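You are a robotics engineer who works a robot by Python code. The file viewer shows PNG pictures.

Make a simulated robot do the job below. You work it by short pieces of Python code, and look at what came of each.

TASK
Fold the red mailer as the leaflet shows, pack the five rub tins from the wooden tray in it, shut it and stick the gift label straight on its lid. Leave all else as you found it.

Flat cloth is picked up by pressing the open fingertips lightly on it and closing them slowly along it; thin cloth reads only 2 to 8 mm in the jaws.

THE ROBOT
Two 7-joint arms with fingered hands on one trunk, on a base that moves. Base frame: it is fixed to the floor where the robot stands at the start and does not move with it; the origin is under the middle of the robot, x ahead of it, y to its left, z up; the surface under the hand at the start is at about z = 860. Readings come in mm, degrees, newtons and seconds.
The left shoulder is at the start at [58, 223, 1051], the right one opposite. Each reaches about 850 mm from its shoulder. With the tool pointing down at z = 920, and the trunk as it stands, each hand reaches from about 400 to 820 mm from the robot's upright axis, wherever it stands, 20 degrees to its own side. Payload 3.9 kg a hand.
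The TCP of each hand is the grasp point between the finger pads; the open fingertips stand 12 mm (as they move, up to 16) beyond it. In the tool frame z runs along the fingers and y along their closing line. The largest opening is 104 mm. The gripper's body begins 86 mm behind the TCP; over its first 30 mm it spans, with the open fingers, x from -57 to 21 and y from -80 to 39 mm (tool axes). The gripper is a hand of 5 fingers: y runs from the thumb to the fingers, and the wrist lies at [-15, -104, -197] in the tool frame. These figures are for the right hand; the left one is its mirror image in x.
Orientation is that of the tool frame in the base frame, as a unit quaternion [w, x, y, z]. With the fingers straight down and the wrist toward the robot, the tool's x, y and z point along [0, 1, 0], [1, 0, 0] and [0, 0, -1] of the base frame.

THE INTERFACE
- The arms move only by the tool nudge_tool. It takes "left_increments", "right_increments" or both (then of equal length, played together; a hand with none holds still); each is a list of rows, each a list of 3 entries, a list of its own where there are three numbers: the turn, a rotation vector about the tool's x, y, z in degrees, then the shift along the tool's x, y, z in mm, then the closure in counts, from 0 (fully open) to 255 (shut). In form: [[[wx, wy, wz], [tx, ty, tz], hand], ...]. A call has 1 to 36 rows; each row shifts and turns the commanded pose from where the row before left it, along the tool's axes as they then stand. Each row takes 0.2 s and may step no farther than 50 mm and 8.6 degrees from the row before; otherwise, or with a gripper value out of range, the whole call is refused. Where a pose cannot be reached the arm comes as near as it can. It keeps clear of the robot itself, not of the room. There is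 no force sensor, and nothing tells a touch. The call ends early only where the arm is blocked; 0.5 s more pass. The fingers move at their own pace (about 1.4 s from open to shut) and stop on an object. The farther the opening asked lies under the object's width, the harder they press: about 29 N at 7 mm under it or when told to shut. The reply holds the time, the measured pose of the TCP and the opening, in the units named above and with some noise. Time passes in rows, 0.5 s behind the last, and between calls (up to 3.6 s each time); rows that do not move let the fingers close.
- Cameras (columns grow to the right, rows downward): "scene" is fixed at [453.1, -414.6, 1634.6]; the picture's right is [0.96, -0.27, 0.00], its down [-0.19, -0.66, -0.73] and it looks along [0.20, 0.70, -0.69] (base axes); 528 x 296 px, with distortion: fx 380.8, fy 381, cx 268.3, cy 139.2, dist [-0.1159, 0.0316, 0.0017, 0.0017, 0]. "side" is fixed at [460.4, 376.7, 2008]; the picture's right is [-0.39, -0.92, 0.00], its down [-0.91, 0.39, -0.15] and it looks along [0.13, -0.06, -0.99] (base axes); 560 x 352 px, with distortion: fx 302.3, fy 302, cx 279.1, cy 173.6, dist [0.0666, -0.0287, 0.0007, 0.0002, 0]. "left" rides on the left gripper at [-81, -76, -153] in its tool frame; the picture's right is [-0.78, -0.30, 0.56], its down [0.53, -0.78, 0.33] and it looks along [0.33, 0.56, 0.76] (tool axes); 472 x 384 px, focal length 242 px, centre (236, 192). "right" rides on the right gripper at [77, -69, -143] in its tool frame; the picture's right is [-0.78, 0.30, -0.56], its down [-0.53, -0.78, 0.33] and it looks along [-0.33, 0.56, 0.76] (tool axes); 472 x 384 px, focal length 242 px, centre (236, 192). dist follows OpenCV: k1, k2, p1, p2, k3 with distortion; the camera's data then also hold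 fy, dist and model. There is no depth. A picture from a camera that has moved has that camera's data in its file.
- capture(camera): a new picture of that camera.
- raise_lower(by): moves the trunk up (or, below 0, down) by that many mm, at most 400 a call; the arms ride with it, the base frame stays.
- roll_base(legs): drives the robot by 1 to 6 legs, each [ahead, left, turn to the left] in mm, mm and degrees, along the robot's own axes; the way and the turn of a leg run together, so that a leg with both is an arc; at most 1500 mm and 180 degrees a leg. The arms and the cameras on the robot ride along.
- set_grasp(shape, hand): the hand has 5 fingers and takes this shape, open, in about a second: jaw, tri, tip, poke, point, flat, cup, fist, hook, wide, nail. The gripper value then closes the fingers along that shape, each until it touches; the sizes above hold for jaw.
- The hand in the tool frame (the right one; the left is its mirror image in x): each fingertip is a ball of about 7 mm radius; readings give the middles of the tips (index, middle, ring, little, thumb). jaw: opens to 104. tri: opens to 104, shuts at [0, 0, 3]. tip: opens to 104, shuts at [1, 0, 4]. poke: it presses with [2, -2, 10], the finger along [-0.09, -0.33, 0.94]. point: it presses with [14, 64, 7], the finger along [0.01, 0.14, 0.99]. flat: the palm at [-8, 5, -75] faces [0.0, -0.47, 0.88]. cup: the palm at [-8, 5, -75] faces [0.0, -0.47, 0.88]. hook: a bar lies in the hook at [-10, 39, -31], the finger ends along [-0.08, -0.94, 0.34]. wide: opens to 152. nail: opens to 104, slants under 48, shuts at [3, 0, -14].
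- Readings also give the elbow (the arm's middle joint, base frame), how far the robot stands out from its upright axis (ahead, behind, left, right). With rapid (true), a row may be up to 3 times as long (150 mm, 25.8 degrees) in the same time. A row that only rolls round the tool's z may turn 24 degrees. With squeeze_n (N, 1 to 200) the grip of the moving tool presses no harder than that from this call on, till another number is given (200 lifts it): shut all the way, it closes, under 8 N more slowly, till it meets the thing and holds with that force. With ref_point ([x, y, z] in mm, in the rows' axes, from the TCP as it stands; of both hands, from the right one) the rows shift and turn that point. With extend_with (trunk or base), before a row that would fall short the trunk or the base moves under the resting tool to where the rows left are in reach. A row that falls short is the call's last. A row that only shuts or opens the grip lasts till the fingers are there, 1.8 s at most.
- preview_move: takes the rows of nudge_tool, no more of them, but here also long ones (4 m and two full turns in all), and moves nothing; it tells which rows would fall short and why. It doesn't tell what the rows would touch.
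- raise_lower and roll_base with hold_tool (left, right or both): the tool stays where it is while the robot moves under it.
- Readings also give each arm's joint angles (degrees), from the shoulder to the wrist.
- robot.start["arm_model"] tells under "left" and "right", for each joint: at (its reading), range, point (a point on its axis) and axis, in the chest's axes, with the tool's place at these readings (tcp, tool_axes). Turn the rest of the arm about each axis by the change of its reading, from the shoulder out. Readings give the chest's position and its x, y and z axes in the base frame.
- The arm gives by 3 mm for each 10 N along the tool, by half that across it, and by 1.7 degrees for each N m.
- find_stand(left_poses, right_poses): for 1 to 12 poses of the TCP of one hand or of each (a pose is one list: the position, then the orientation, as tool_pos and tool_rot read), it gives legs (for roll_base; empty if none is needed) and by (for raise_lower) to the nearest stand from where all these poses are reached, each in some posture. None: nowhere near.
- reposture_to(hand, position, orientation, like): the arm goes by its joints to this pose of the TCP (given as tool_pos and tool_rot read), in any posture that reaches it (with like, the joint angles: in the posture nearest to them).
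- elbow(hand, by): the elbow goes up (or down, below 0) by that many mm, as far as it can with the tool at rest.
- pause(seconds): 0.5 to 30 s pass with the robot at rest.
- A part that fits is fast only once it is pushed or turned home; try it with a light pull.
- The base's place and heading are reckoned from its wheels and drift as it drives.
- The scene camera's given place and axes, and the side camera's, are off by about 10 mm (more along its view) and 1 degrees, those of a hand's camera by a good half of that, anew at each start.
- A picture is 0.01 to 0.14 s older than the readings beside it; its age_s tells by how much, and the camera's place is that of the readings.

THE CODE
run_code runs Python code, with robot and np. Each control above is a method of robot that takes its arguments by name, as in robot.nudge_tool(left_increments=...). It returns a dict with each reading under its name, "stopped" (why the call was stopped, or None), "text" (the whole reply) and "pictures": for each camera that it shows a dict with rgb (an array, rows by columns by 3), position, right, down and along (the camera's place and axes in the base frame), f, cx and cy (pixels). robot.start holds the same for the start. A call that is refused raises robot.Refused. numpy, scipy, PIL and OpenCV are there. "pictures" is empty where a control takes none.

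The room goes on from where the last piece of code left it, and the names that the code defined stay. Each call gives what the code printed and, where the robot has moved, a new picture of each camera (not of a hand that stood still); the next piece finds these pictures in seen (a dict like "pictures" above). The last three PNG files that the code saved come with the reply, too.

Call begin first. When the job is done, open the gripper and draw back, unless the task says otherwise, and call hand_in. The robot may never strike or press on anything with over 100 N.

Request:
begin()

```text
The code runs in /workdir/runs/start0.
time_s: 0.0
left_tool_pos: [360.9, 441.1, 1140.2]
left_tool_rot: [-0.001, 0.708, 0.706, 0.0]
left_gripper_width: 103.9
left_shape: jaw
left_fingertips: [[-6.3, 57.9, 2.5], [10.7, 59.8, 3.7], [27.9, 59.8, 0.5], [43.0, 56.7, -19.2], [0.6, -59.4, 1.0]]
left_joint angles: [24.4, 101.5, 34.1, 104.3, 103.2, -98.3, 20.7]
left_elbow: [56.8, 542.6, 1126.4]
right_tool_pos: [435.3, 25.5, 1090.1]
right_tool_rot: [-0.001, 0.707, 0.707, -0.001]
right_gripper_width: 103.5
right_shape: jaw
right_fingertips: [[6.2, 57.3, 3.3], [-11.2, 58.4, 3.8], [-28.6, 59.1, -0.5], [-43.8, 56.8, -18.4], [-0.1, -59.2, 1.9]]
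right_joint angles: [121.3, 11.9, -68.0, 101.6, -101.7, 110.9, -95.4]
right_elbow: [356.9, -274.5, 1177.0]
trunk travel left (down, up): [-175.0, 216.0]
robot x, y, heading: [-2.9, 1.2, -0.1]
stands out: [512.0, 424.0, 612.0, 333.0]
chest position: [19.4, 2.3, 1058.9]
chest axes: [[0.9859, -0.0004, -0.1675], [0.0, 1.0, -0.0021], [0.1675, 0.0021, 0.9859]]
at 0 s; pictures: scene, right, left, side
```

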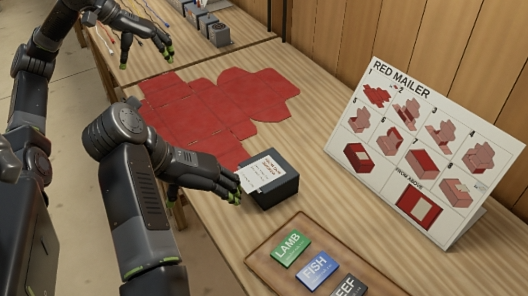

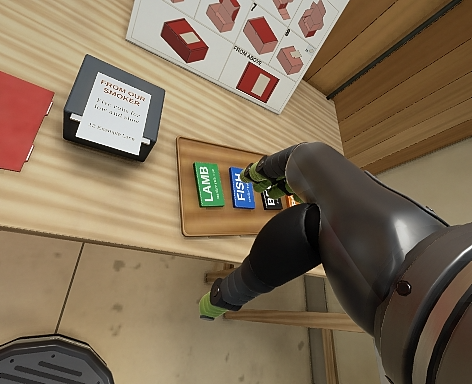

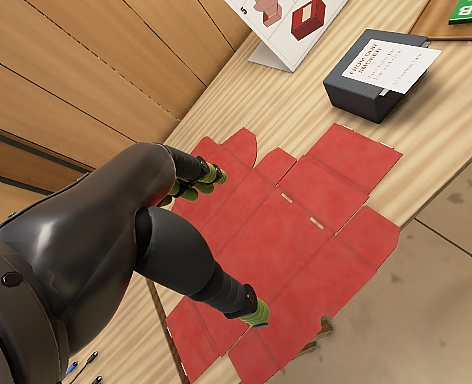

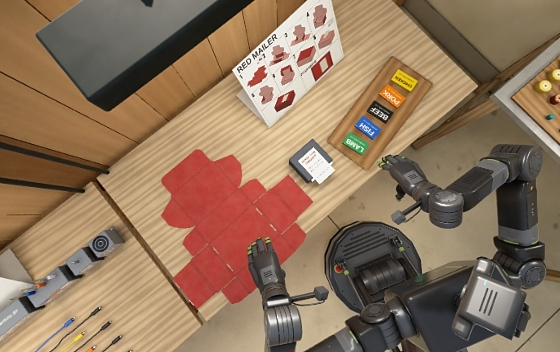

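```python
import numpy as np, cv2, json
from PIL import Image
S=robot.start
print(S.keys())
print(S['text'] if 'text' in S else '')
print(json.dumps(S['arm_model'],indent=0)[:4000].replace('\n',''))
for k,p in S['pictures'].items():
    print(k,{a:b for a,b in p.items() if a!='rgb'})
def up(rgb,box=None,s=3,name='a.png'):
    im=Image.fromarray(np.asarray(rgb).astype(np.uint8))
    if box: im=im.crop(box)
    im=im.resize((im.width*s,im.height*s),Image.LANCZOS); im.save(name)
up(S['pictures']['scene']['rgb'],(320,45,528,260),5,'a.png')
up(S['pictures']['side']['rgb'],(140,0,440,330),4,'b.png')
up(S['pictures']['left']['rgb'],None,3,'c.png')
import time
```

```text
dict_keys(['stopped', 'text', 'time_s', 'left_tool_pos', 'left_tool_rot', 'left_gripper_width', 'left_shape', 'left_fingertips', 'left_joint angles', 'left_elbow', 'right_tool_pos', 'right_tool_rot', 'right_gripper_width', 'right_shape', 'right_fingertips', 'right_joint angles', 'right_elbow', 'trunk travel left (down, up)', 'robot x, y, heading', 'stands out', 'chest position', 'chest axes', 'pictures', 'arm_model'])
time_s: 0.0
left_tool_pos: [360.9, 441.1, 1140.2]
left_tool_rot: [-0.001, 0.708, 0.706, 0.0]
left_gripper_width: 103.9
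left_shape: jaw
left_fingertips: [[-6.3, 57.9, 2.5], [10.7, 59.8, 3.7], [27.9, 59.8, 0.5], [43.0, 56.7, -19.2], [0.6, -59.4, 1.0]]
left_joint angles: [24.4, 101.5, 34.1, 104.3, 103.2, -98.3, 20.7]
left_elbow: [56.8, 542.6, 1126.4]
right_tool_pos: [435.3, 25.5, 1090.1]
right_tool_rot: [-0.001, 0.707, 0.707, -0.001]
right_gripper_width: 103.5
right_shape: jaw
right_fingertips: [[6.2, 57.3, 3.3], [-11.2, 58.4, 3.8], [-28.6, 59.1, -0.5], [-43.8, 56.8, -18.4], [-0.1, -59.2, 1.9]]
right_joint angles: [121.3, 11.9, -68.0, 101.6, -101.7, 110.9, -95.4]
right_elbow: [356.9, -274.5, 1177.0]
trunk travel left (down, up): [-175.0, 216.0]
robot x, y, heading: [-2.9, 1.2, -0.1]
stands out: [512.0, 424.0, 612.0, 333.0]
chest position: [19.4, 2.3, 1058.9]
chest axes: [[0.9859, -0.0004, -0.1675], [0.0, 1.0, -0.0021], [0.1675, 0.0021, 0.9859]]
{"left": {"at": [24.35,101.51,34.13,104.3,103.24,-98.28,20.65],"range": [[-66.0,170.0],[-23.0,147.0],[-147.0,147.0],[2.0,144.0],[-164.0,164.0],[-115.0,115.0],[-172.0,172.0]],"point": [[38.9,151.3,0.8],[38.9,220.8,1.0],[30.7,317.1,19.0],[22.3,539.5,78.0],[74.6,523.8,160.3],[183.8,451.5,318.8],[223.8,451.6,281.1]],"axis": [[0.0004,-1.0,-0.0021],[0.9106,-0.0005,0.4132],[0.0828,-0.9795,-0.1837],[0.846,0.1665,-0.5065],[-0.5308,0.3519,-0.771],[-0.2424,-0.9347,-0.2598],[-0.7272,-0.0022,0.6864]],"slides": [false,false,false,false,false,false,false],"tcp": [319.8,437.0,141.9],"tool_axes": [[0.0003,1.0,0.0035],[0.9858,-0.0009,0.1677],[0.1677,0.0034,-0.9858]]},"right": {"at": [121.28,11.89,-67.98,101.57,-101.73,110.85,-95.37],"range": [[-66.0,170.0],[-23.0,147.0],[-147.0,147.0],[2.0,144.0],[-164.0,164.0],[-115.0,115.0],[-172.0,172.0]],"point": [[39.0,-155.7,0.2],[39.0,-225.3,0.0],[121.2,-245.6,50.0],[312.2,-274.9,175.0],[309.2,-185.3,216.8],[268.2,5.8,280.7],[308.1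,5.9,242.9]],"axis": [[0.0004,-1.0,-0.0021],[0.5201,0.002,-0.8541],[0.8359,-0.2067,0.5085],[-0.5479,-0.3687,0.7509],[-0.1993,0.9293,0.3109],[-0.6841,0.0952,-0.7232],[0.7267,0.0026,-0.687]],"slides": [false,false,false,false,false,false,false],"tcp": [404.1,21.4,103.7],"tool_axes": [[-0.0007,1.0,0.003],[0.986,0.0002,0.1669],[0.1669,0.0031,-0.986]]}}
scene {'position': array([ 453.1, -414.6, 1634.6]), 'right': array([ 0.9627, -0.2706,  0.    ]), 'down': array([-0.1862, -0.6622, -0.7258]), 'along': array([ 0.1964,  0.6987, -0.6879]), 'f': 380.8, 'cx': 268.3, 'cy': 139.2, 'fy': 381.0, 'dist': array([-0.1159,  0.0316,  0.0017,  0.0017,  0.    ]), 'model': 'radial', 'age_s': 0.049}
right {'position': array([ 366.6,  101.9, 1231.9]), 'right': array([ 0.2991, -0.7752,  0.5564]), 'down': array([-0.7766, -0.5366, -0.3302]), 'along': array([ 0.5545, -0.3333, -0.7625]), 'f': 242.1, 'cx': 236.0, 'cy': 192.0, 'age_s': 0.022}
left {'position': array([ 283.1,  359.4, 1292.6]), 'right': array([-0.2977, -0.7763, -0.5557]), 'down': array([-0.7767,  0.5354, -0.3318]), 'along': array([ 0.5551,  0.3328, -0.7624]), 'f': 242.1, 'cx': 236.0, 'cy': 192.0, 'age_s': 0.026}
side {'position': array([ 460.4,  376.7, 2008. ]), 'right': array([-0.3948, -0.9188,  0.    ]), 'down': array([-0.909 ,  0.3906, -0.1457]), 'along': array([ 0.1339, -0.0575, -0.9893]), 'f': 302.3, 'cx': 279.1, 'cy': 173.6, 'fy': 302.0, 'dist': array([ 0.0666, -0.0287,  0.0007,  0.0002,  0.    ]), 'model': 'radial', 'age_s': 0.031}
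at 0 s; pictures: a.png, b.png, c.png
```

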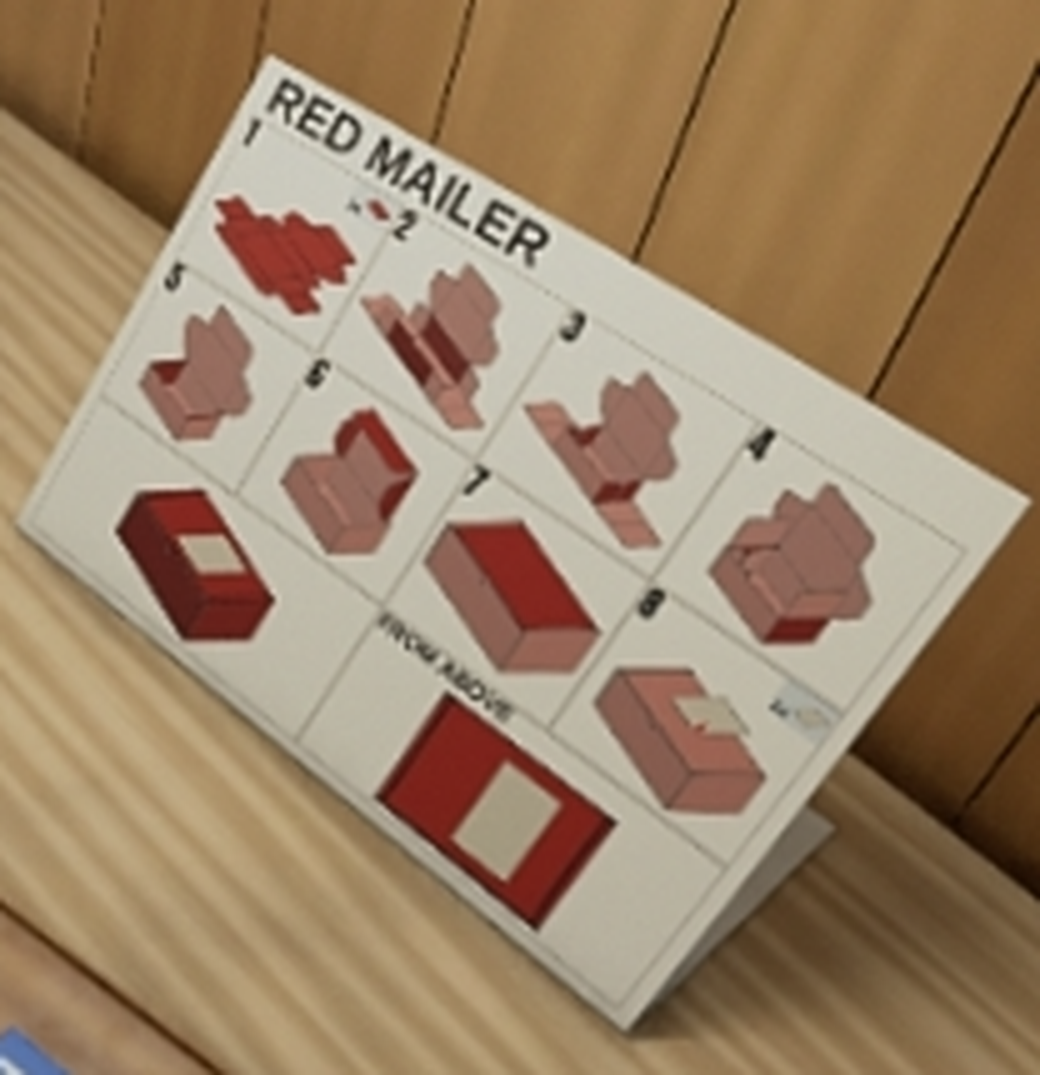

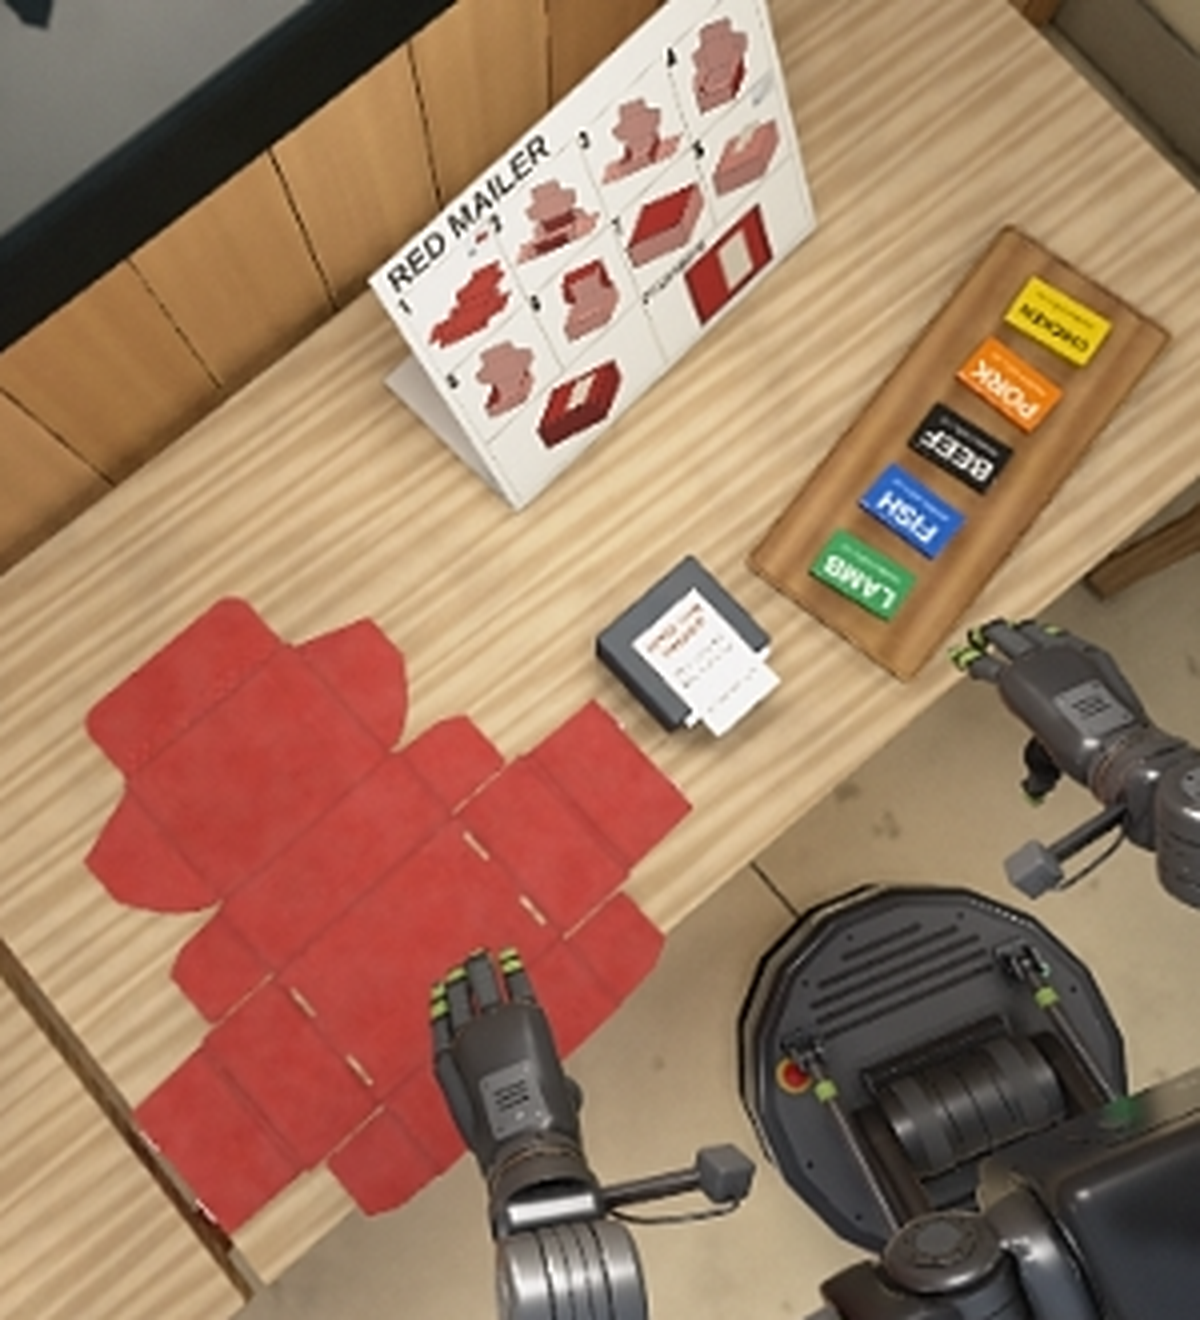

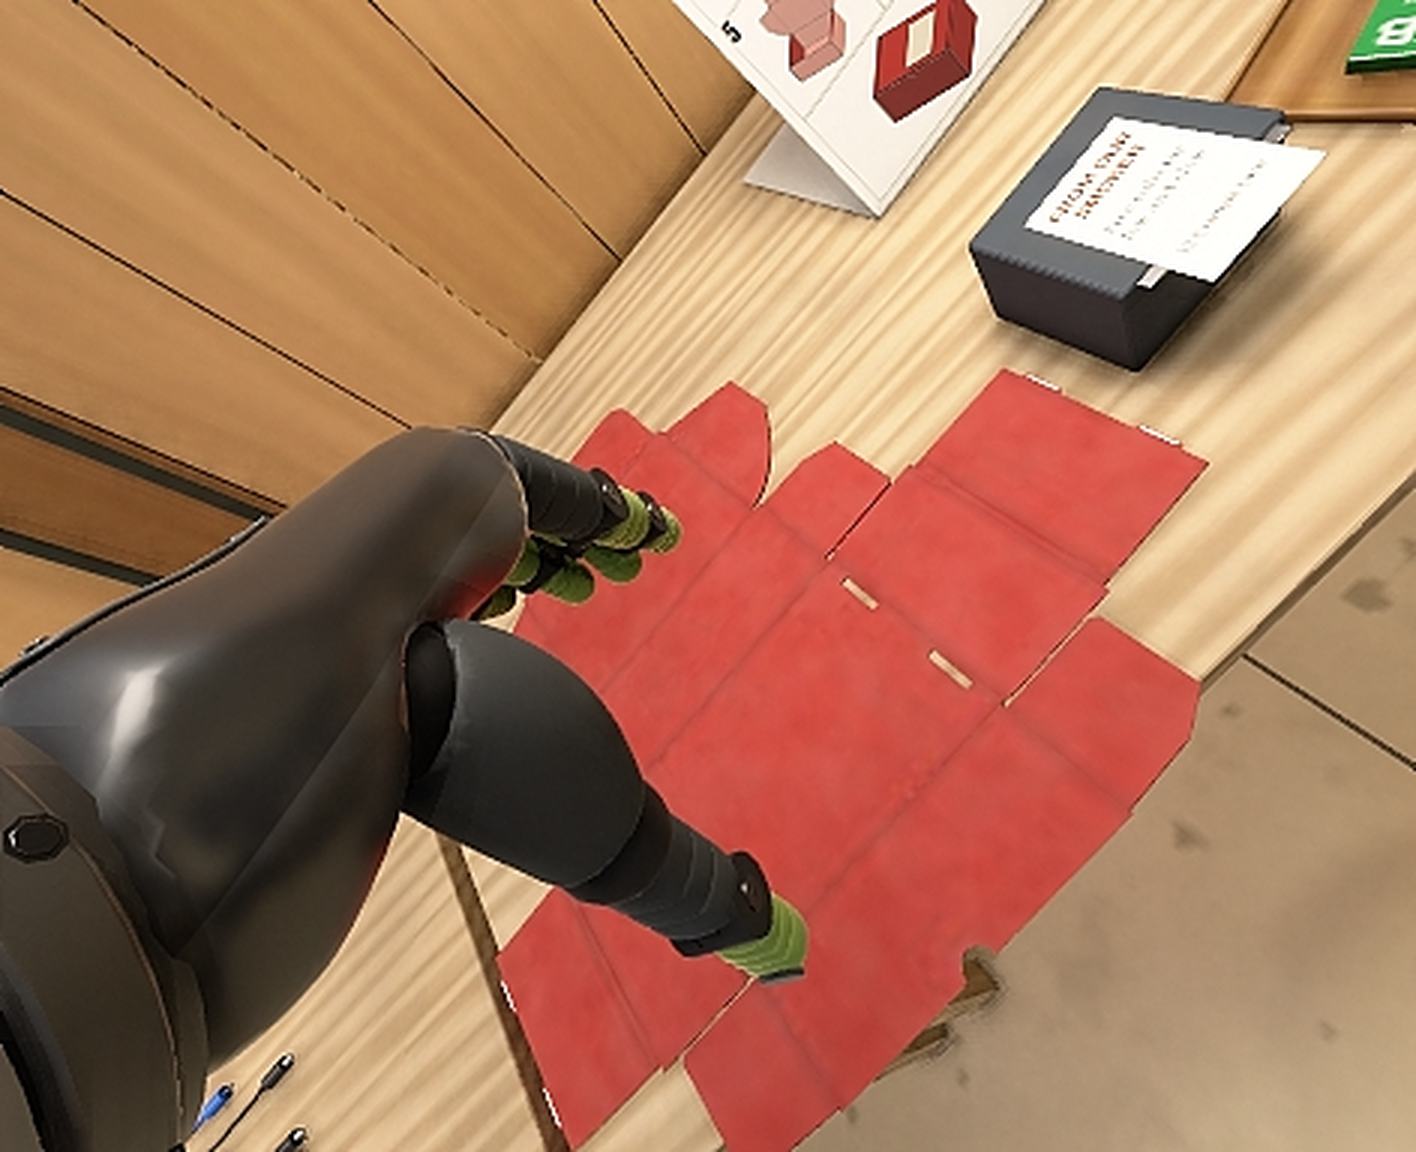

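```python
lib = r'''
import numpy as np, cv2, json, time
from PIL import Image, ImageDraw
from scipy.spatial.transform import Rotation as Rot, Slerp
np.set_printoptions(precision=2,suppress=True,linewidth=160)
def up(rgb,box=None,s=3,name='a.png'):
    im=Image.fromarray(np.asarray(rgb).astype(np.uint8))
    if box: im=im.crop(box)
    im=im.resize((int(im.width*s),int(im.height*s)),Image.LANCZOS); im.save(name); return im
def camK(p):
    K=np.array([[p['f'],0,p['cx']],[0,p.get('fy',p['f']),p['cy']],[0,0,1.]])
    d=np.array(p.get('dist',np.zeros(5)),float)
    R=np.array([p['right'],p['down'],p['along']],float)
    return K,d,R,np.array(p['position'],float)
def proj(p,X):
    K,d,R,c=camK(p); X=np.asarray(X,float); sh=X.shape[:-1]
    Y=(X.reshape(-1,3)-c)@R.T
    z=np.where(Y[:,2]>1,Y[:,2],np.nan)
    x=Y[:,0]/z;y=Y[:,1]/z;r2=x*x+y*y
    k=1+d[0]*r2+d[1]*r2*r2+d[4]*r2**3
    xd=x*k+2*d[2]*x*y+d[3]*(r2+2*x*x); yd=y*k+d[2]*(r2+2*y*y)+2*d[3]*x*y
    if np.any(d!=0):
        xd=np.where(r2>1.6,np.nan,xd)
    return np.stack([K[0,0]*xd+K[0,2],K[1,1]*yd+K[1,2]],-1).reshape(sh+(2,))
def ray(p,uv):
    K,d,R,c=camK(p); uv=np.asarray(uv,float).reshape(-1,1,2)
    n=cv2.undistortPoints(uv,K,d).reshape(-1,2)
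    v=np.c_[n,np.ones(len(n))]@R
    return c,v/np.linalg.norm(v,axis=1,keepdims=True)
def onz(p,uv,z):
    c,v=ray(p,uv); t=(z-c[2])/v[:,2]; return (c+v*t[:,None]).squeeze()
def tri(obs):
    A=np.zeros((3,3));b=np.zeros(3);L=[]
    for p,uv in obs:
        c,v=ray(p,uv);v=v[0];M=np.eye(3)-np.outer(v,v);A+=M;b+=M@c;L.append((c,M))
    X=np.linalg.solve(A,b); return X,[round(float(np.linalg.norm(M@(X-c))),1) for c,M in L]
def ortho(p,z,xr,yr,s=2,name=None,grid=50):
    # picture: up = +x, right = -y
    xs=np.arange(xr[1],xr[0],-1/s); ys=np.arange(yr[1],yr[0],-1/s)
    X,Y=np.meshgrid(xs,ys,indexing='ij')
    uv=proj(p,np.stack([X,Y,np.full_like(X,z)],-1))
    uv=np.nan_to_num(uv,nan=-100).astype(np.float32)
    o=cv2.remap(np.asarray(p['rgb']).astype(np.uint8),uv[...,0],uv[...,1],cv2.INTER_CUBIC)
    im=Image.fromarray(o); 
    if grid:
        dr=ImageDraw.Draw(im)
        for x in range(int(np.ceil(xr[0]/grid))*grid,int(xr[1])+1,grid):
            for y in range(int(np.ceil(yr[0]/grid))*grid,int(yr[1])+1,grid):
                u=(yr[1]-y)*s;v=(xr[1]-x)*s
                dr.line([u-4,v,u+4,v],fill=(0,255,255));dr.line([u,v-4,u,v+4],fill=(0,255,255))
            dr.text((2,(xr[1]-x)*s-5),str(x),fill=(0,0,255))
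        for y in range(int(np.ceil(yr[0]/grid))*grid,int(yr[1])+1,grid):
            dr.text(((yr[1]-y)*s-8,2),str(y),fill=(0,0,255))
    if name: im.save(name)
    return im
def q2R(q): return Rot.from_quat([q[1],q[2],q[3],q[0]]).as_matrix()
def R2q(R):
    q=Rot.from_matrix(R).as_quat(); return [float(q[3]),float(q[0]),float(q[1]),float(q[2])]
'''
open('lib1.py','w').write(lib); exec(lib)
P=S['pictures']
ortho(P['side'],860,(250,1050),(-500,900),1,'a.png')
ortho(P['left'],860,(250,1050),(-500,900),1,'b.png')
ortho(P['scene'],860,(250,1050),(-500,900),1,'c.png')
```

```text
at 0 s; pictures: a.png, b.png, c.png
```

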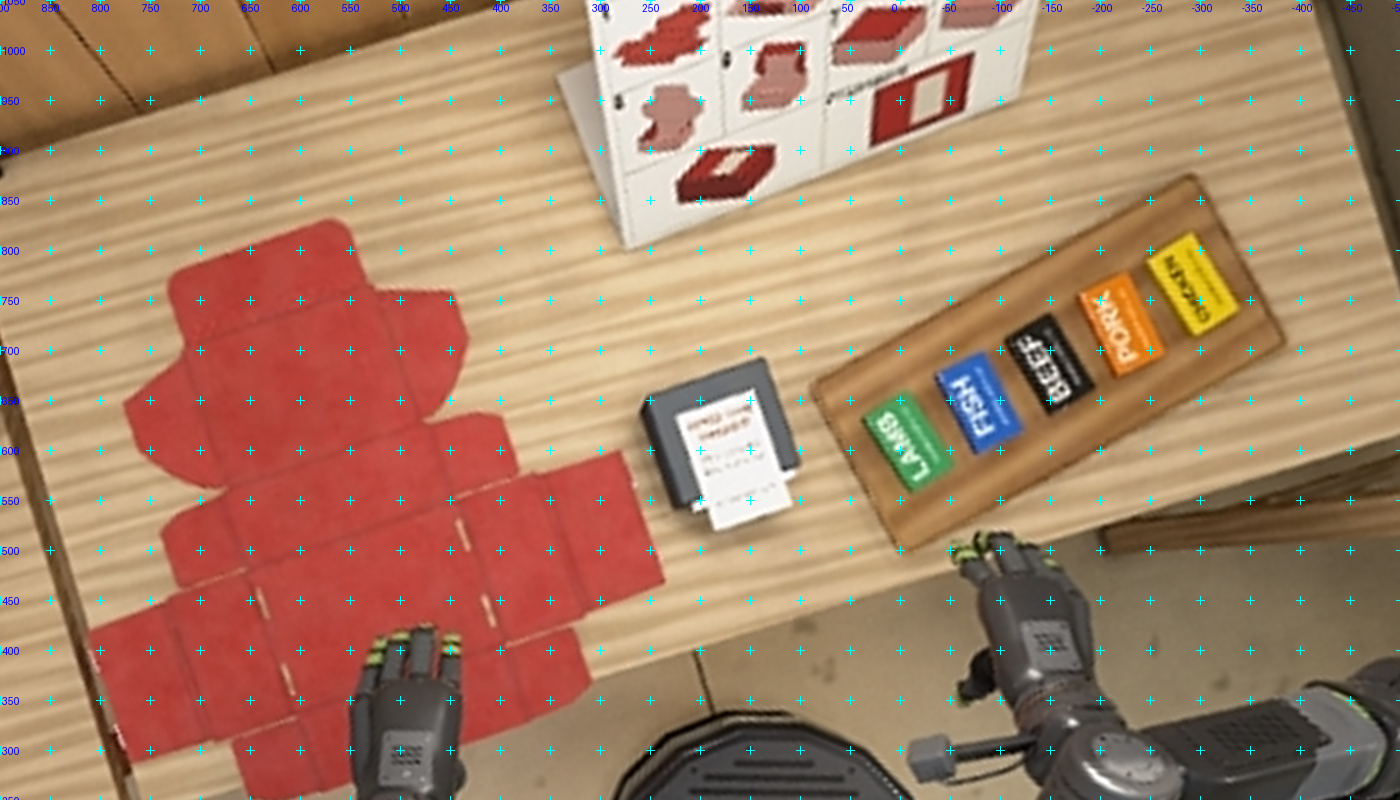

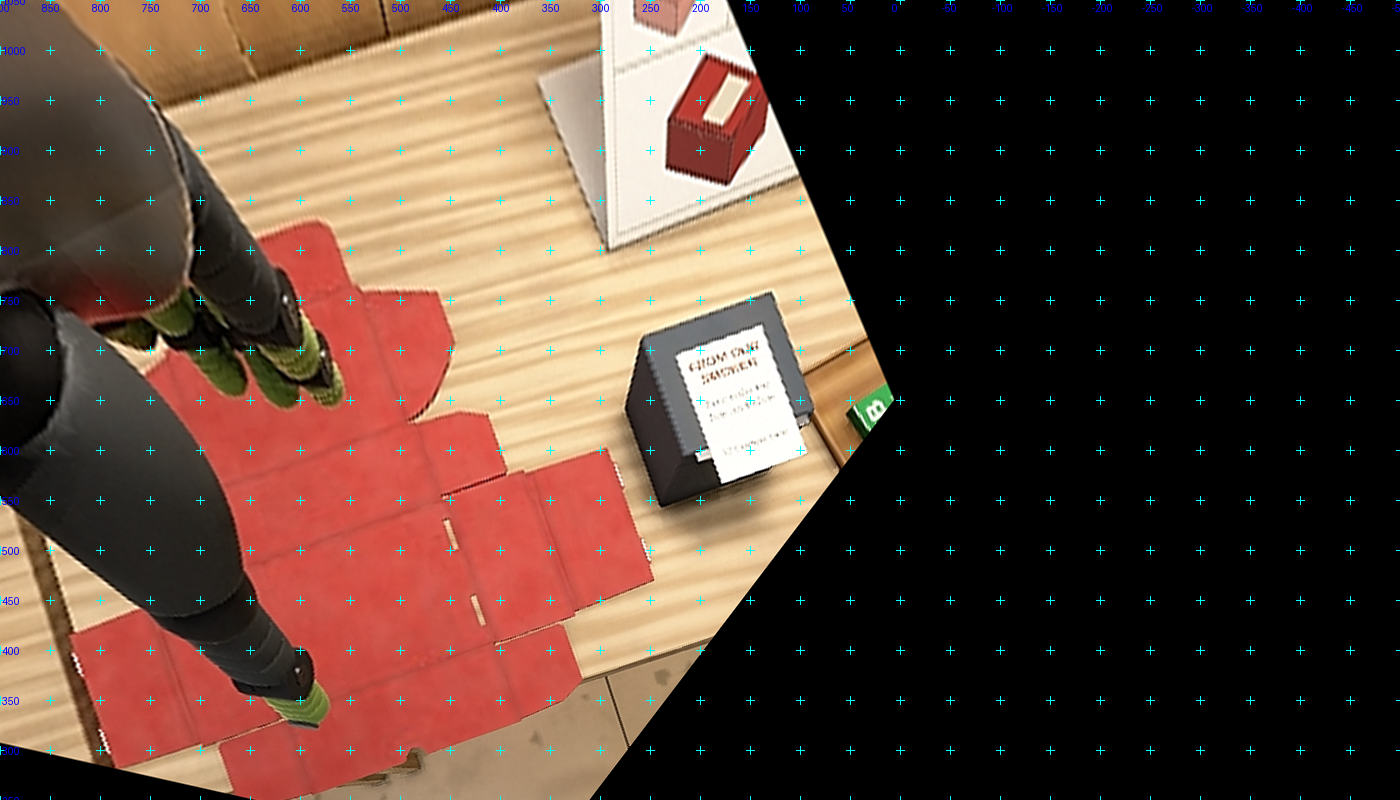

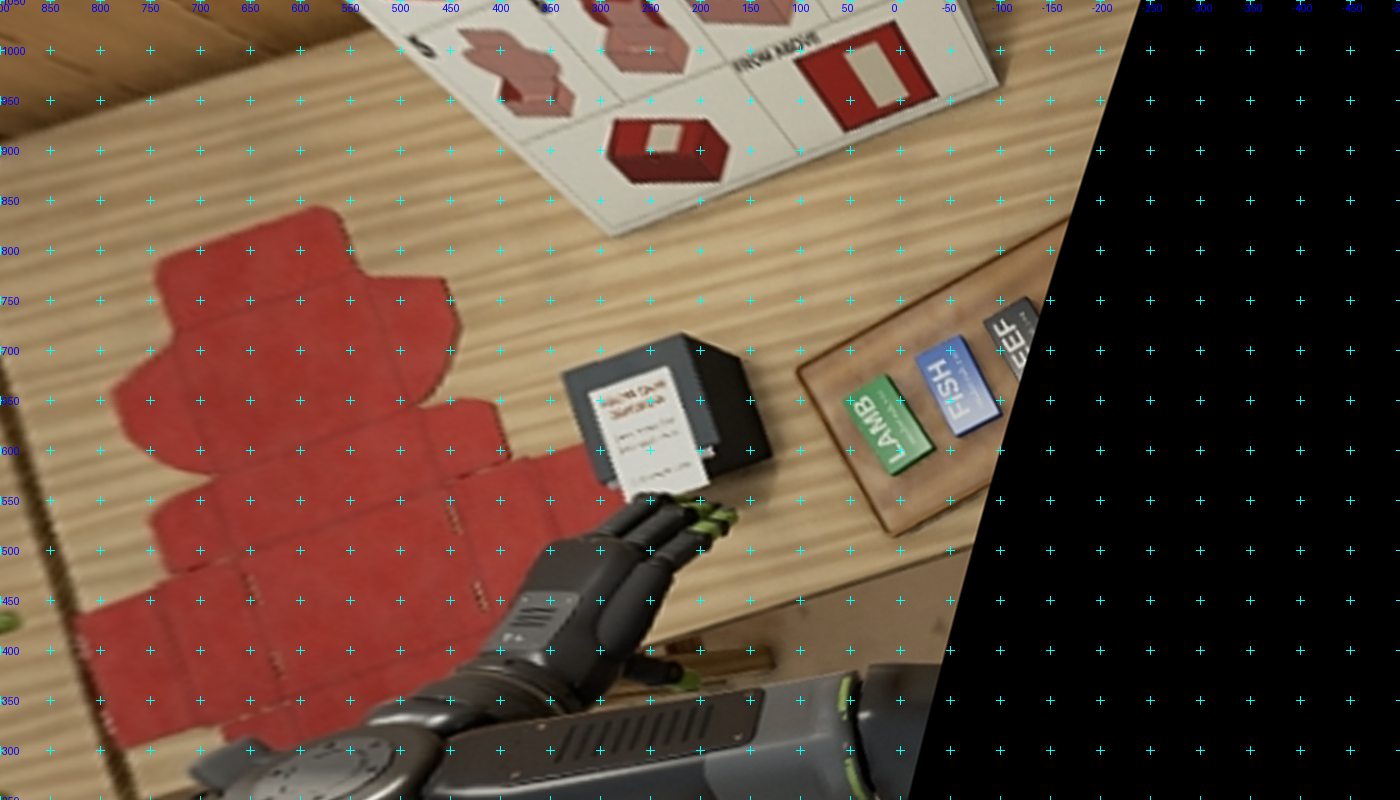

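```python
lib2 = r'''
class St: pass
st=St(); st.cmd={}; st.grip={'left':0,'right':0}; st.last=None; st.log=[]
def meas(h,r=None):
    r=r or st.last
    return np.array(r[h+'_tool_pos'],float), q2R(r[h+'_tool_rot'])
def sync(h=None):
    for k in ([h] if h else ['left','right']): st.cmd[k]=meas(k)
def note(r):
    st.last=r
    if r.get('stopped'): print('STOPPED:',r['stopped'])
    return r
def rv(R): return Rot.from_matrix(R).as_rotvec(degrees=True)
def Rv(v): return Rot.from_rotvec(np.asarray(v,float),degrees=True).as_matrix()
def Rx(a): return Rv([a,0,0])
def Ry(a): return Rv([0,a,0])
def Rz(a): return Rv([0,0,a])
def interp(p0,R0,p1,R1,n):
    w=rv(R0.T@R1)
    return [(p0+(p1-p0)*k/n, R0@Rv(w*k/n)) for k in range(1,n+1)]
def nsteps(p0,R0,p1,R1,v,w):
    return max(1,int(np.ceil(max(np.linalg.norm(p1-p0)/v,np.linalg.norm(rv(R0.T@R1))/w)-1e-9)))
def torows(start,poses,grips):
    p,R=start; rows=[]
    for (q,Q),g in zip(poses,grips):
        rows.append([[float(a) for a in rv(R.T@Q)],[float(a) for a in R.T@(q-p)],int(round(g))]); p,R=q,Q
    return rows
def play(paths,grips=None,**kw):
    # paths: hand -> list of (p,R) in base frame
    grips=grips or {}
    n=max(len(v) for v in paths.values())
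    P={};G={}
    for h,v in paths.items():
        P[h]=list(v)+[v[-1]]*(n-len(v))
        g=grips.get(h,st.grip[h]); g=list(g) if hasattr(g,'__len__') else [g]*n
        G[h]=g+[g[-1]]*(n-len(g))
    r=None
    nc=int(np.ceil(n/36)); m=int(np.ceil(n/nc))
    for i in range(0,n,m):
        a={h+'_increments':torows(st.cmd[h],P[h][i:i+m],G[h][i:i+m]) for h in P}
        r=note(robot.nudge_tool(**a,**kw))
        for h in P: st.cmd[h]=P[h][i:i+m][-1]; st.grip[h]=G[h][i:i+m][-1]
        if r.get('stopped'):
            for h in P: sync(h)
            print(r['text'][:600]); break
    return r
def err(h):
    p,R=meas(h); q,Q=st.cmd[h]
    return p-q, rv(R@Q.T)
'''
open('lib2.py','w').write(lib2); exec(lib2)
st.last=S; sync()
sc=lambda u,v:(320+u/5-.5,45+v/5-.5)
sd=lambda u,v:(140+u/4-.5,v/4-.5)
print(tri([(P['scene'],sc(268,55)),(P['side'],sd(370,278))]))
print(tri([(P['scene'],sc(18,524)),(P['side'],sd(518,510)),(P['left'],(878/3-.5,217/3-.5))]))
print(tri([(P['scene'],sc(626,1030)),(P['side'],sd(817,228))]))
r=robot.capture(camera='right'); print(r.keys()); print(r['text'])
```

```text
(array([ 939.36,  329.38, 1126.2 ]), [2.5, 2.5])
(array([805.94, 283.09, 861.36]), [7.6, 10.8, 9.5])
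(array([ 944.76, -108.22,  885.  ]), [4.0, 4.0])
dict_keys(['stopped', 'text', 'taken', 'pictures'])
taken
at 0 s; pictures: none, as the robot has not moved
```

```python
lib3 = r'''
R0=np.array([[0,1,0],[1,0,0],[0,0,-1.]]).T
CAM={}
for h in ['left','right']:
    p,R=np.array(S[h+'_tool_pos']),q2R(S[h+'_tool_rot']); c=S['pictures'][h]
    CAM[h]=(R.T@(c['position']-p), np.array([c['right'],c['down'],c['along']])@R)
def vcam(h,p,R):
    t,M=CAM[h]; A=M@R.T
    return dict(position=p+R@t,right=A[0],down=A[1],along=A[2],f=242.1,cx=236.,cy=192.)
def lookpose(h,R,target,uv,dist):
    c,v=ray(vcam(h,np.zeros(3),R),uv); return np.asarray(target,float)-v[0]*dist-c
def prev(h,poses):
    rows=torows(st.cmd[h],poses,[st.grip[h]]*len(poses))
    return robot.preview_move(**{h+'_increments':rows})['text']
def goto(h,p,R=None,g=None,v=40,w=8,**kw):
    p0,Q0=st.cmd[h]; R=Q0 if R is None else R; p=np.asarray(p,float)
    r=play({h:interp(p0,Q0,p,R,nsteps(p0,Q0,p,R,v,w))},None if g is None else {h:g},**kw)
    e=err(h); print(h,'at',meas(h)[0],'err',e[0],e[1],'w',r[h+'_gripper_width'])
    return r
def cap(c): return robot.capture(camera=c)['pictures'][c]
'''
open('lib3.py','w').write(lib3); exec(lib3)
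print(CAM)
LC=np.array([945,107,993.])
for yaw,pit in [(20,-15),(30,-20),(20,-30),(10,-20)]:
    R=Rz(yaw)@Ry(pit)@R0
    p=lookpose('right',R,LC,(130,110),400)
    vc=vcam('right',p,R)
    print(yaw,pit,p,vc['position'],proj(vc,[[806,283,860],[950,-115,860],[1083,-69,1126],[939,329,1126]]).round().tolist())
    print(prev('right',[(p,R)]))
```

```text
{'left': (array([ -81.7 ,  -77.78, -152.41]), array([[-0.78, -0.29,  0.56],
       [ 0.53, -0.78,  0.33],
       [ 0.33,  0.56,  0.76]])), 'right': (array([  76.4 ,  -69.1 , -141.61]), array([[-0.78,  0.3 , -0.56],
       [-0.54, -0.78,  0.33],
       [-0.33,  0.56,  0.76]]))}
20 -15 [ 795.93  -98.52 1113.33] [ 672.64  -62.09 1232.22] [[-89.0, 100.0], [191.0, 252.0], [300.0, 118.0], [21.0, -141.0]]
right hand would fall short: row 1 (row 1: joint 7 at its end (1 is at the shoulder); short by 35.0 mm and 2.0 degrees; no clear posture reaches the last pose from here; it does with the base 100.0 mm ahead and 0.0 to the left; it does with the tool turned by [10.0, -28.0, 0.0] degrees about the base axes; with extend_with the robot looks for a place from which the rows are in reach)
right fingertips at the last pose, as now bent (base frame): [[847.0, -74.0, 1127.0], [854.0, -90.0, 1127.0], [859.0, -106.0, 1131.0], [857.0, -122.0, 1148.0], [743.0, -118.0, 1098.0]]
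30 -20 [ 825.5  -126.13 1094.53] [ 689.12 -116.65 1203.97] [[-75.0, 86.0], [179.0, 270.0], [303.0, 131.0], [64.0, -105.0]]
right hand would fall short: row 1 (row 1: joint 7 at its end (1 is at the shoulder); short by 81.0 mm and 7.0 degrees; no clear posture reaches the last pose from here; it does with the base 100.0 mm ahead and 0.0 to the left; it does with the tool turned by [-7.0, -28.0, -7.0] degrees about the base axes; with extend_with the robot looks for a place from which the rows are in reach)
right fingertips at the last pose, as now bent (base frame): [[870.0, -94.0, 1114.0], [880.0, -108.0, 1113.0], [887.0, -123.0, 1117.0], [887.0, -140.0, 1134.0], [778.0, -154.0, 1074.0]]
20 -30 [ 773.4  -106.72 1054.78] [ 624.51  -79.61 1142.86] [[-125.0, 95.0], [193.0, 263.0], [289.0, 119.0], [40.0, -106.0]]
every row is in reach
right fingertips at the last pose, as now bent (base frame): [[820.0, -84.0, 1083.0], [827.0, -99.0, 1083.0], [831.0, -116.0, 1086.0], [825.0, -134.0, 1102.0], [726.0, -124.0, 1025.0]]
10 -20 [ 752.97  -71.2  1094.53] [ 628.06  -15.64 1203.97] [[-121.0, 118.0], [200.0, 242.0], [288.0, 105.0], [-11.0, -155.0]]
every row is in reach
right fingertips at the last pose, as now bent (base frame): [[806.0, -56.0, 1114.0], [811.0, -73.0, 1113.0], [812.0, -90.0, 1117.0], [806.0, -106.0, 1134.0], [699.0, -81.0, 1074.0]]
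at 0 s; pictures: scene, side
```

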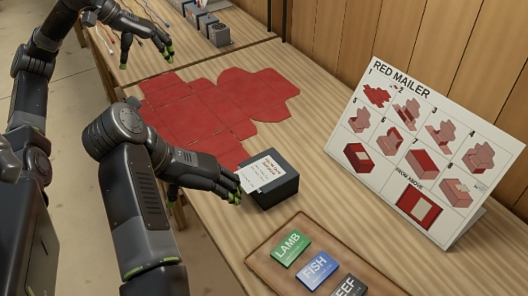

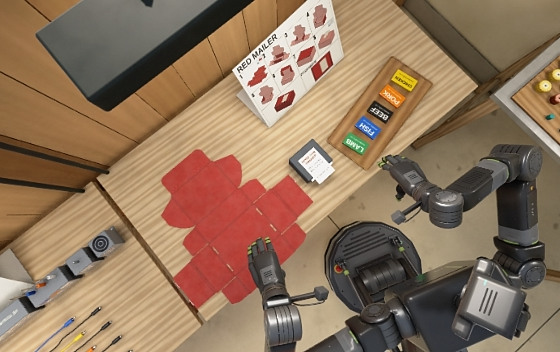

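```python
for yaw,pit in [(35,-40),(45,-40),(30,-45),(40,-35)]:
    R=Rz(yaw)@Ry(pit)@R0
    p=lookpose('right',R,LC+[10,0,30],(215,110),390)
    vc=vcam('right',p,R)
    print(yaw,pit,p,vc['position'],proj(vc,[[806,283,860],[950,-115,860],[1083,-69,1126],[939,329,1126]]).round().tolist())
    print(prev('right',[(p,R)]))
R=Rz(35)@Ry(-40)@R0; p=lookpose('right',R,LC+[10,0,30],(215,110),390)
goto('right',p,R)
up(cap('right')['rgb'],None,3,'a.png')
```

```text
35 -40 [780.56 -70.52 967.63] [ 618.82  -90.5  1031.69] [[-5.0, 100.0], [252.0, 293.0], [351.0, 142.0], [154.0, -27.0]]
every row is in reach
right fingertips at the last pose, as now bent (base frame): [[815.0, -40.0, 1005.0], [826.0, -53.0, 1005.0], [834.0, -68.0, 1008.0], [831.0, -88.0, 1021.0], [745.0, -96.0, 930.0]]
45 -40 [814.04 -98.11 967.63] [ 658.22 -145.88 1031.69] [[17.0, 99.0], [242.0, 303.0], [363.0, 146.0], [169.0, -8.0]]
right hand would fall short: row 1 (row 1: joint 7 at its end (1 is at the shoulder); short by 84.0 mm and 12.0 degrees; another posture of the arm reaches the last pose; with extend_with the robot looks for a place from which the rows are in reach)
right fingertips at the last pose, as now bent (base frame): [[842.0, -62.0, 1005.0], [856.0, -73.0, 1005.0], [866.0, -87.0, 1008.0], [867.0, -107.0, 1021.0], [783.0, -130.0, 930.0]]
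30 -45 [770.74 -51.76 946.51] [603.51 -60.09 997.78] [[-24.0, 100.0], [262.0, 290.0], [341.0, 140.0], [144.0, -28.0]]
every row is in reach
right fingertips at the last pose, as now bent (base frame): [[805.0, -26.0, 987.0], [815.0, -40.0, 987.0], [821.0, -56.0, 990.0], [815.0, -76.0, 1002.0], [736.0, -73.0, 905.0]]
40 -35 [793.72 -87.55 989.17] [ 639.03 -117.62 1065.53] [[13.0, 99.0], [240.0, 296.0], [360.0, 146.0], [164.0, -26.0]]
right hand would fall short: row 1 (row 1: joint 7 at its end (1 is at the shoulder); short by 48.0 mm and 7.0 degrees; another posture of the arm reaches the last pose; with extend_with the robot looks for a place from which the rows are in reach)
right fingertips at the last pose, as now bent (base frame): [[827.0, -52.0, 1022.0], [839.0, -64.0, 1022.0], [849.0, -78.0, 1025.0], [849.0, -98.0, 1040.0], [758.0, -118.0, 956.0]]
right at [781.7 -71.2 968.6] err [ 1.14 -0.68  0.97] [0.04 0.21 0.07] w 103.7
at 4 s; pictures: scene, right, side, a.png
```

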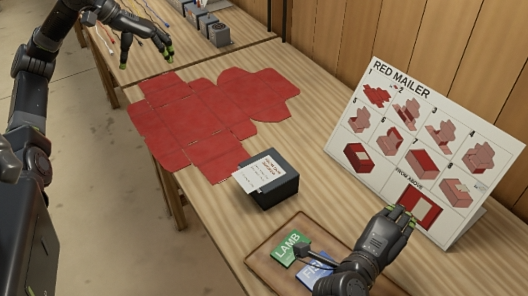

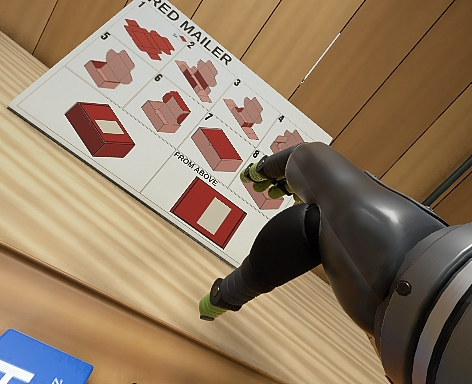

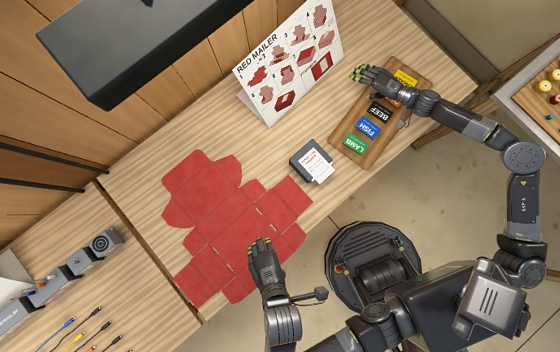

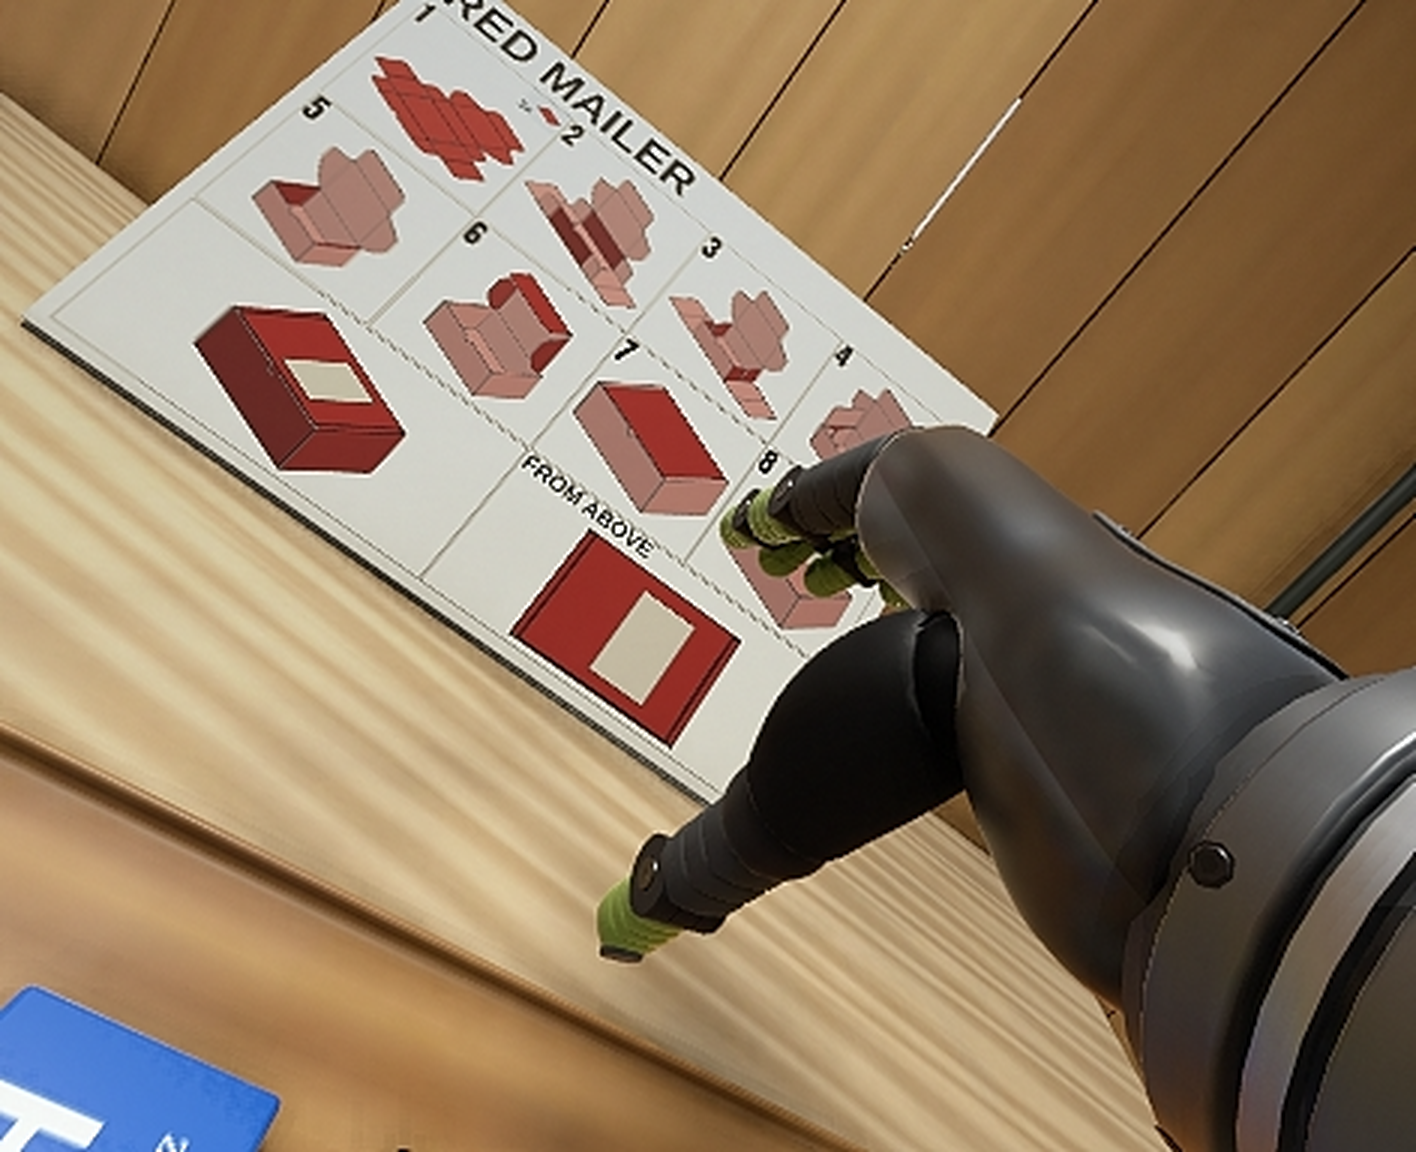

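```python
def rectplane(p,O,U,V,ur,vr,s=3,name=None):
    us=np.arange(ur[0],ur[1],1/s); vs=np.arange(vr[1],vr[0],-1/s)
    Vv,Uu=np.meshgrid(vs,us,indexing='ij')
    X=O+Uu[...,None]*U+Vv[...,None]*V
    uv=np.nan_to_num(proj(p,X),nan=-100).astype(np.float32)
    o=cv2.remap(np.asarray(p['rgb']).astype(np.uint8),uv[...,0],uv[...,1],cv2.INTER_CUBIC)
    im=Image.fromarray(o)
    if name: im.save(name)
    return im
LO=np.array([806,283,860.]); LU=np.array([144,-398,0.]); LU/=np.linalg.norm(LU); LV=np.array([133,46,266.]); LV/=np.linalg.norm(LV)
leaf1=cap('right')
rectplane(leaf1,LO,LU,LV,(-10,440),(-10,310),3,'a.png')
goto('right',[790,-70,1110],Rz(30)@Ry(-40)@R0)
leaf2=cap('right')
rectplane(leaf2,LO,LU,LV,(-10,440),(-10,310),3,'b.png')
```

```text
right at [ 789.2  -70.3 1109.5] err [-0.8 -0.3 -0.5] [-0.26  0.19  0.28] w 103.7
at 5 s; pictures: scene, right, side, a.png, b.png
```

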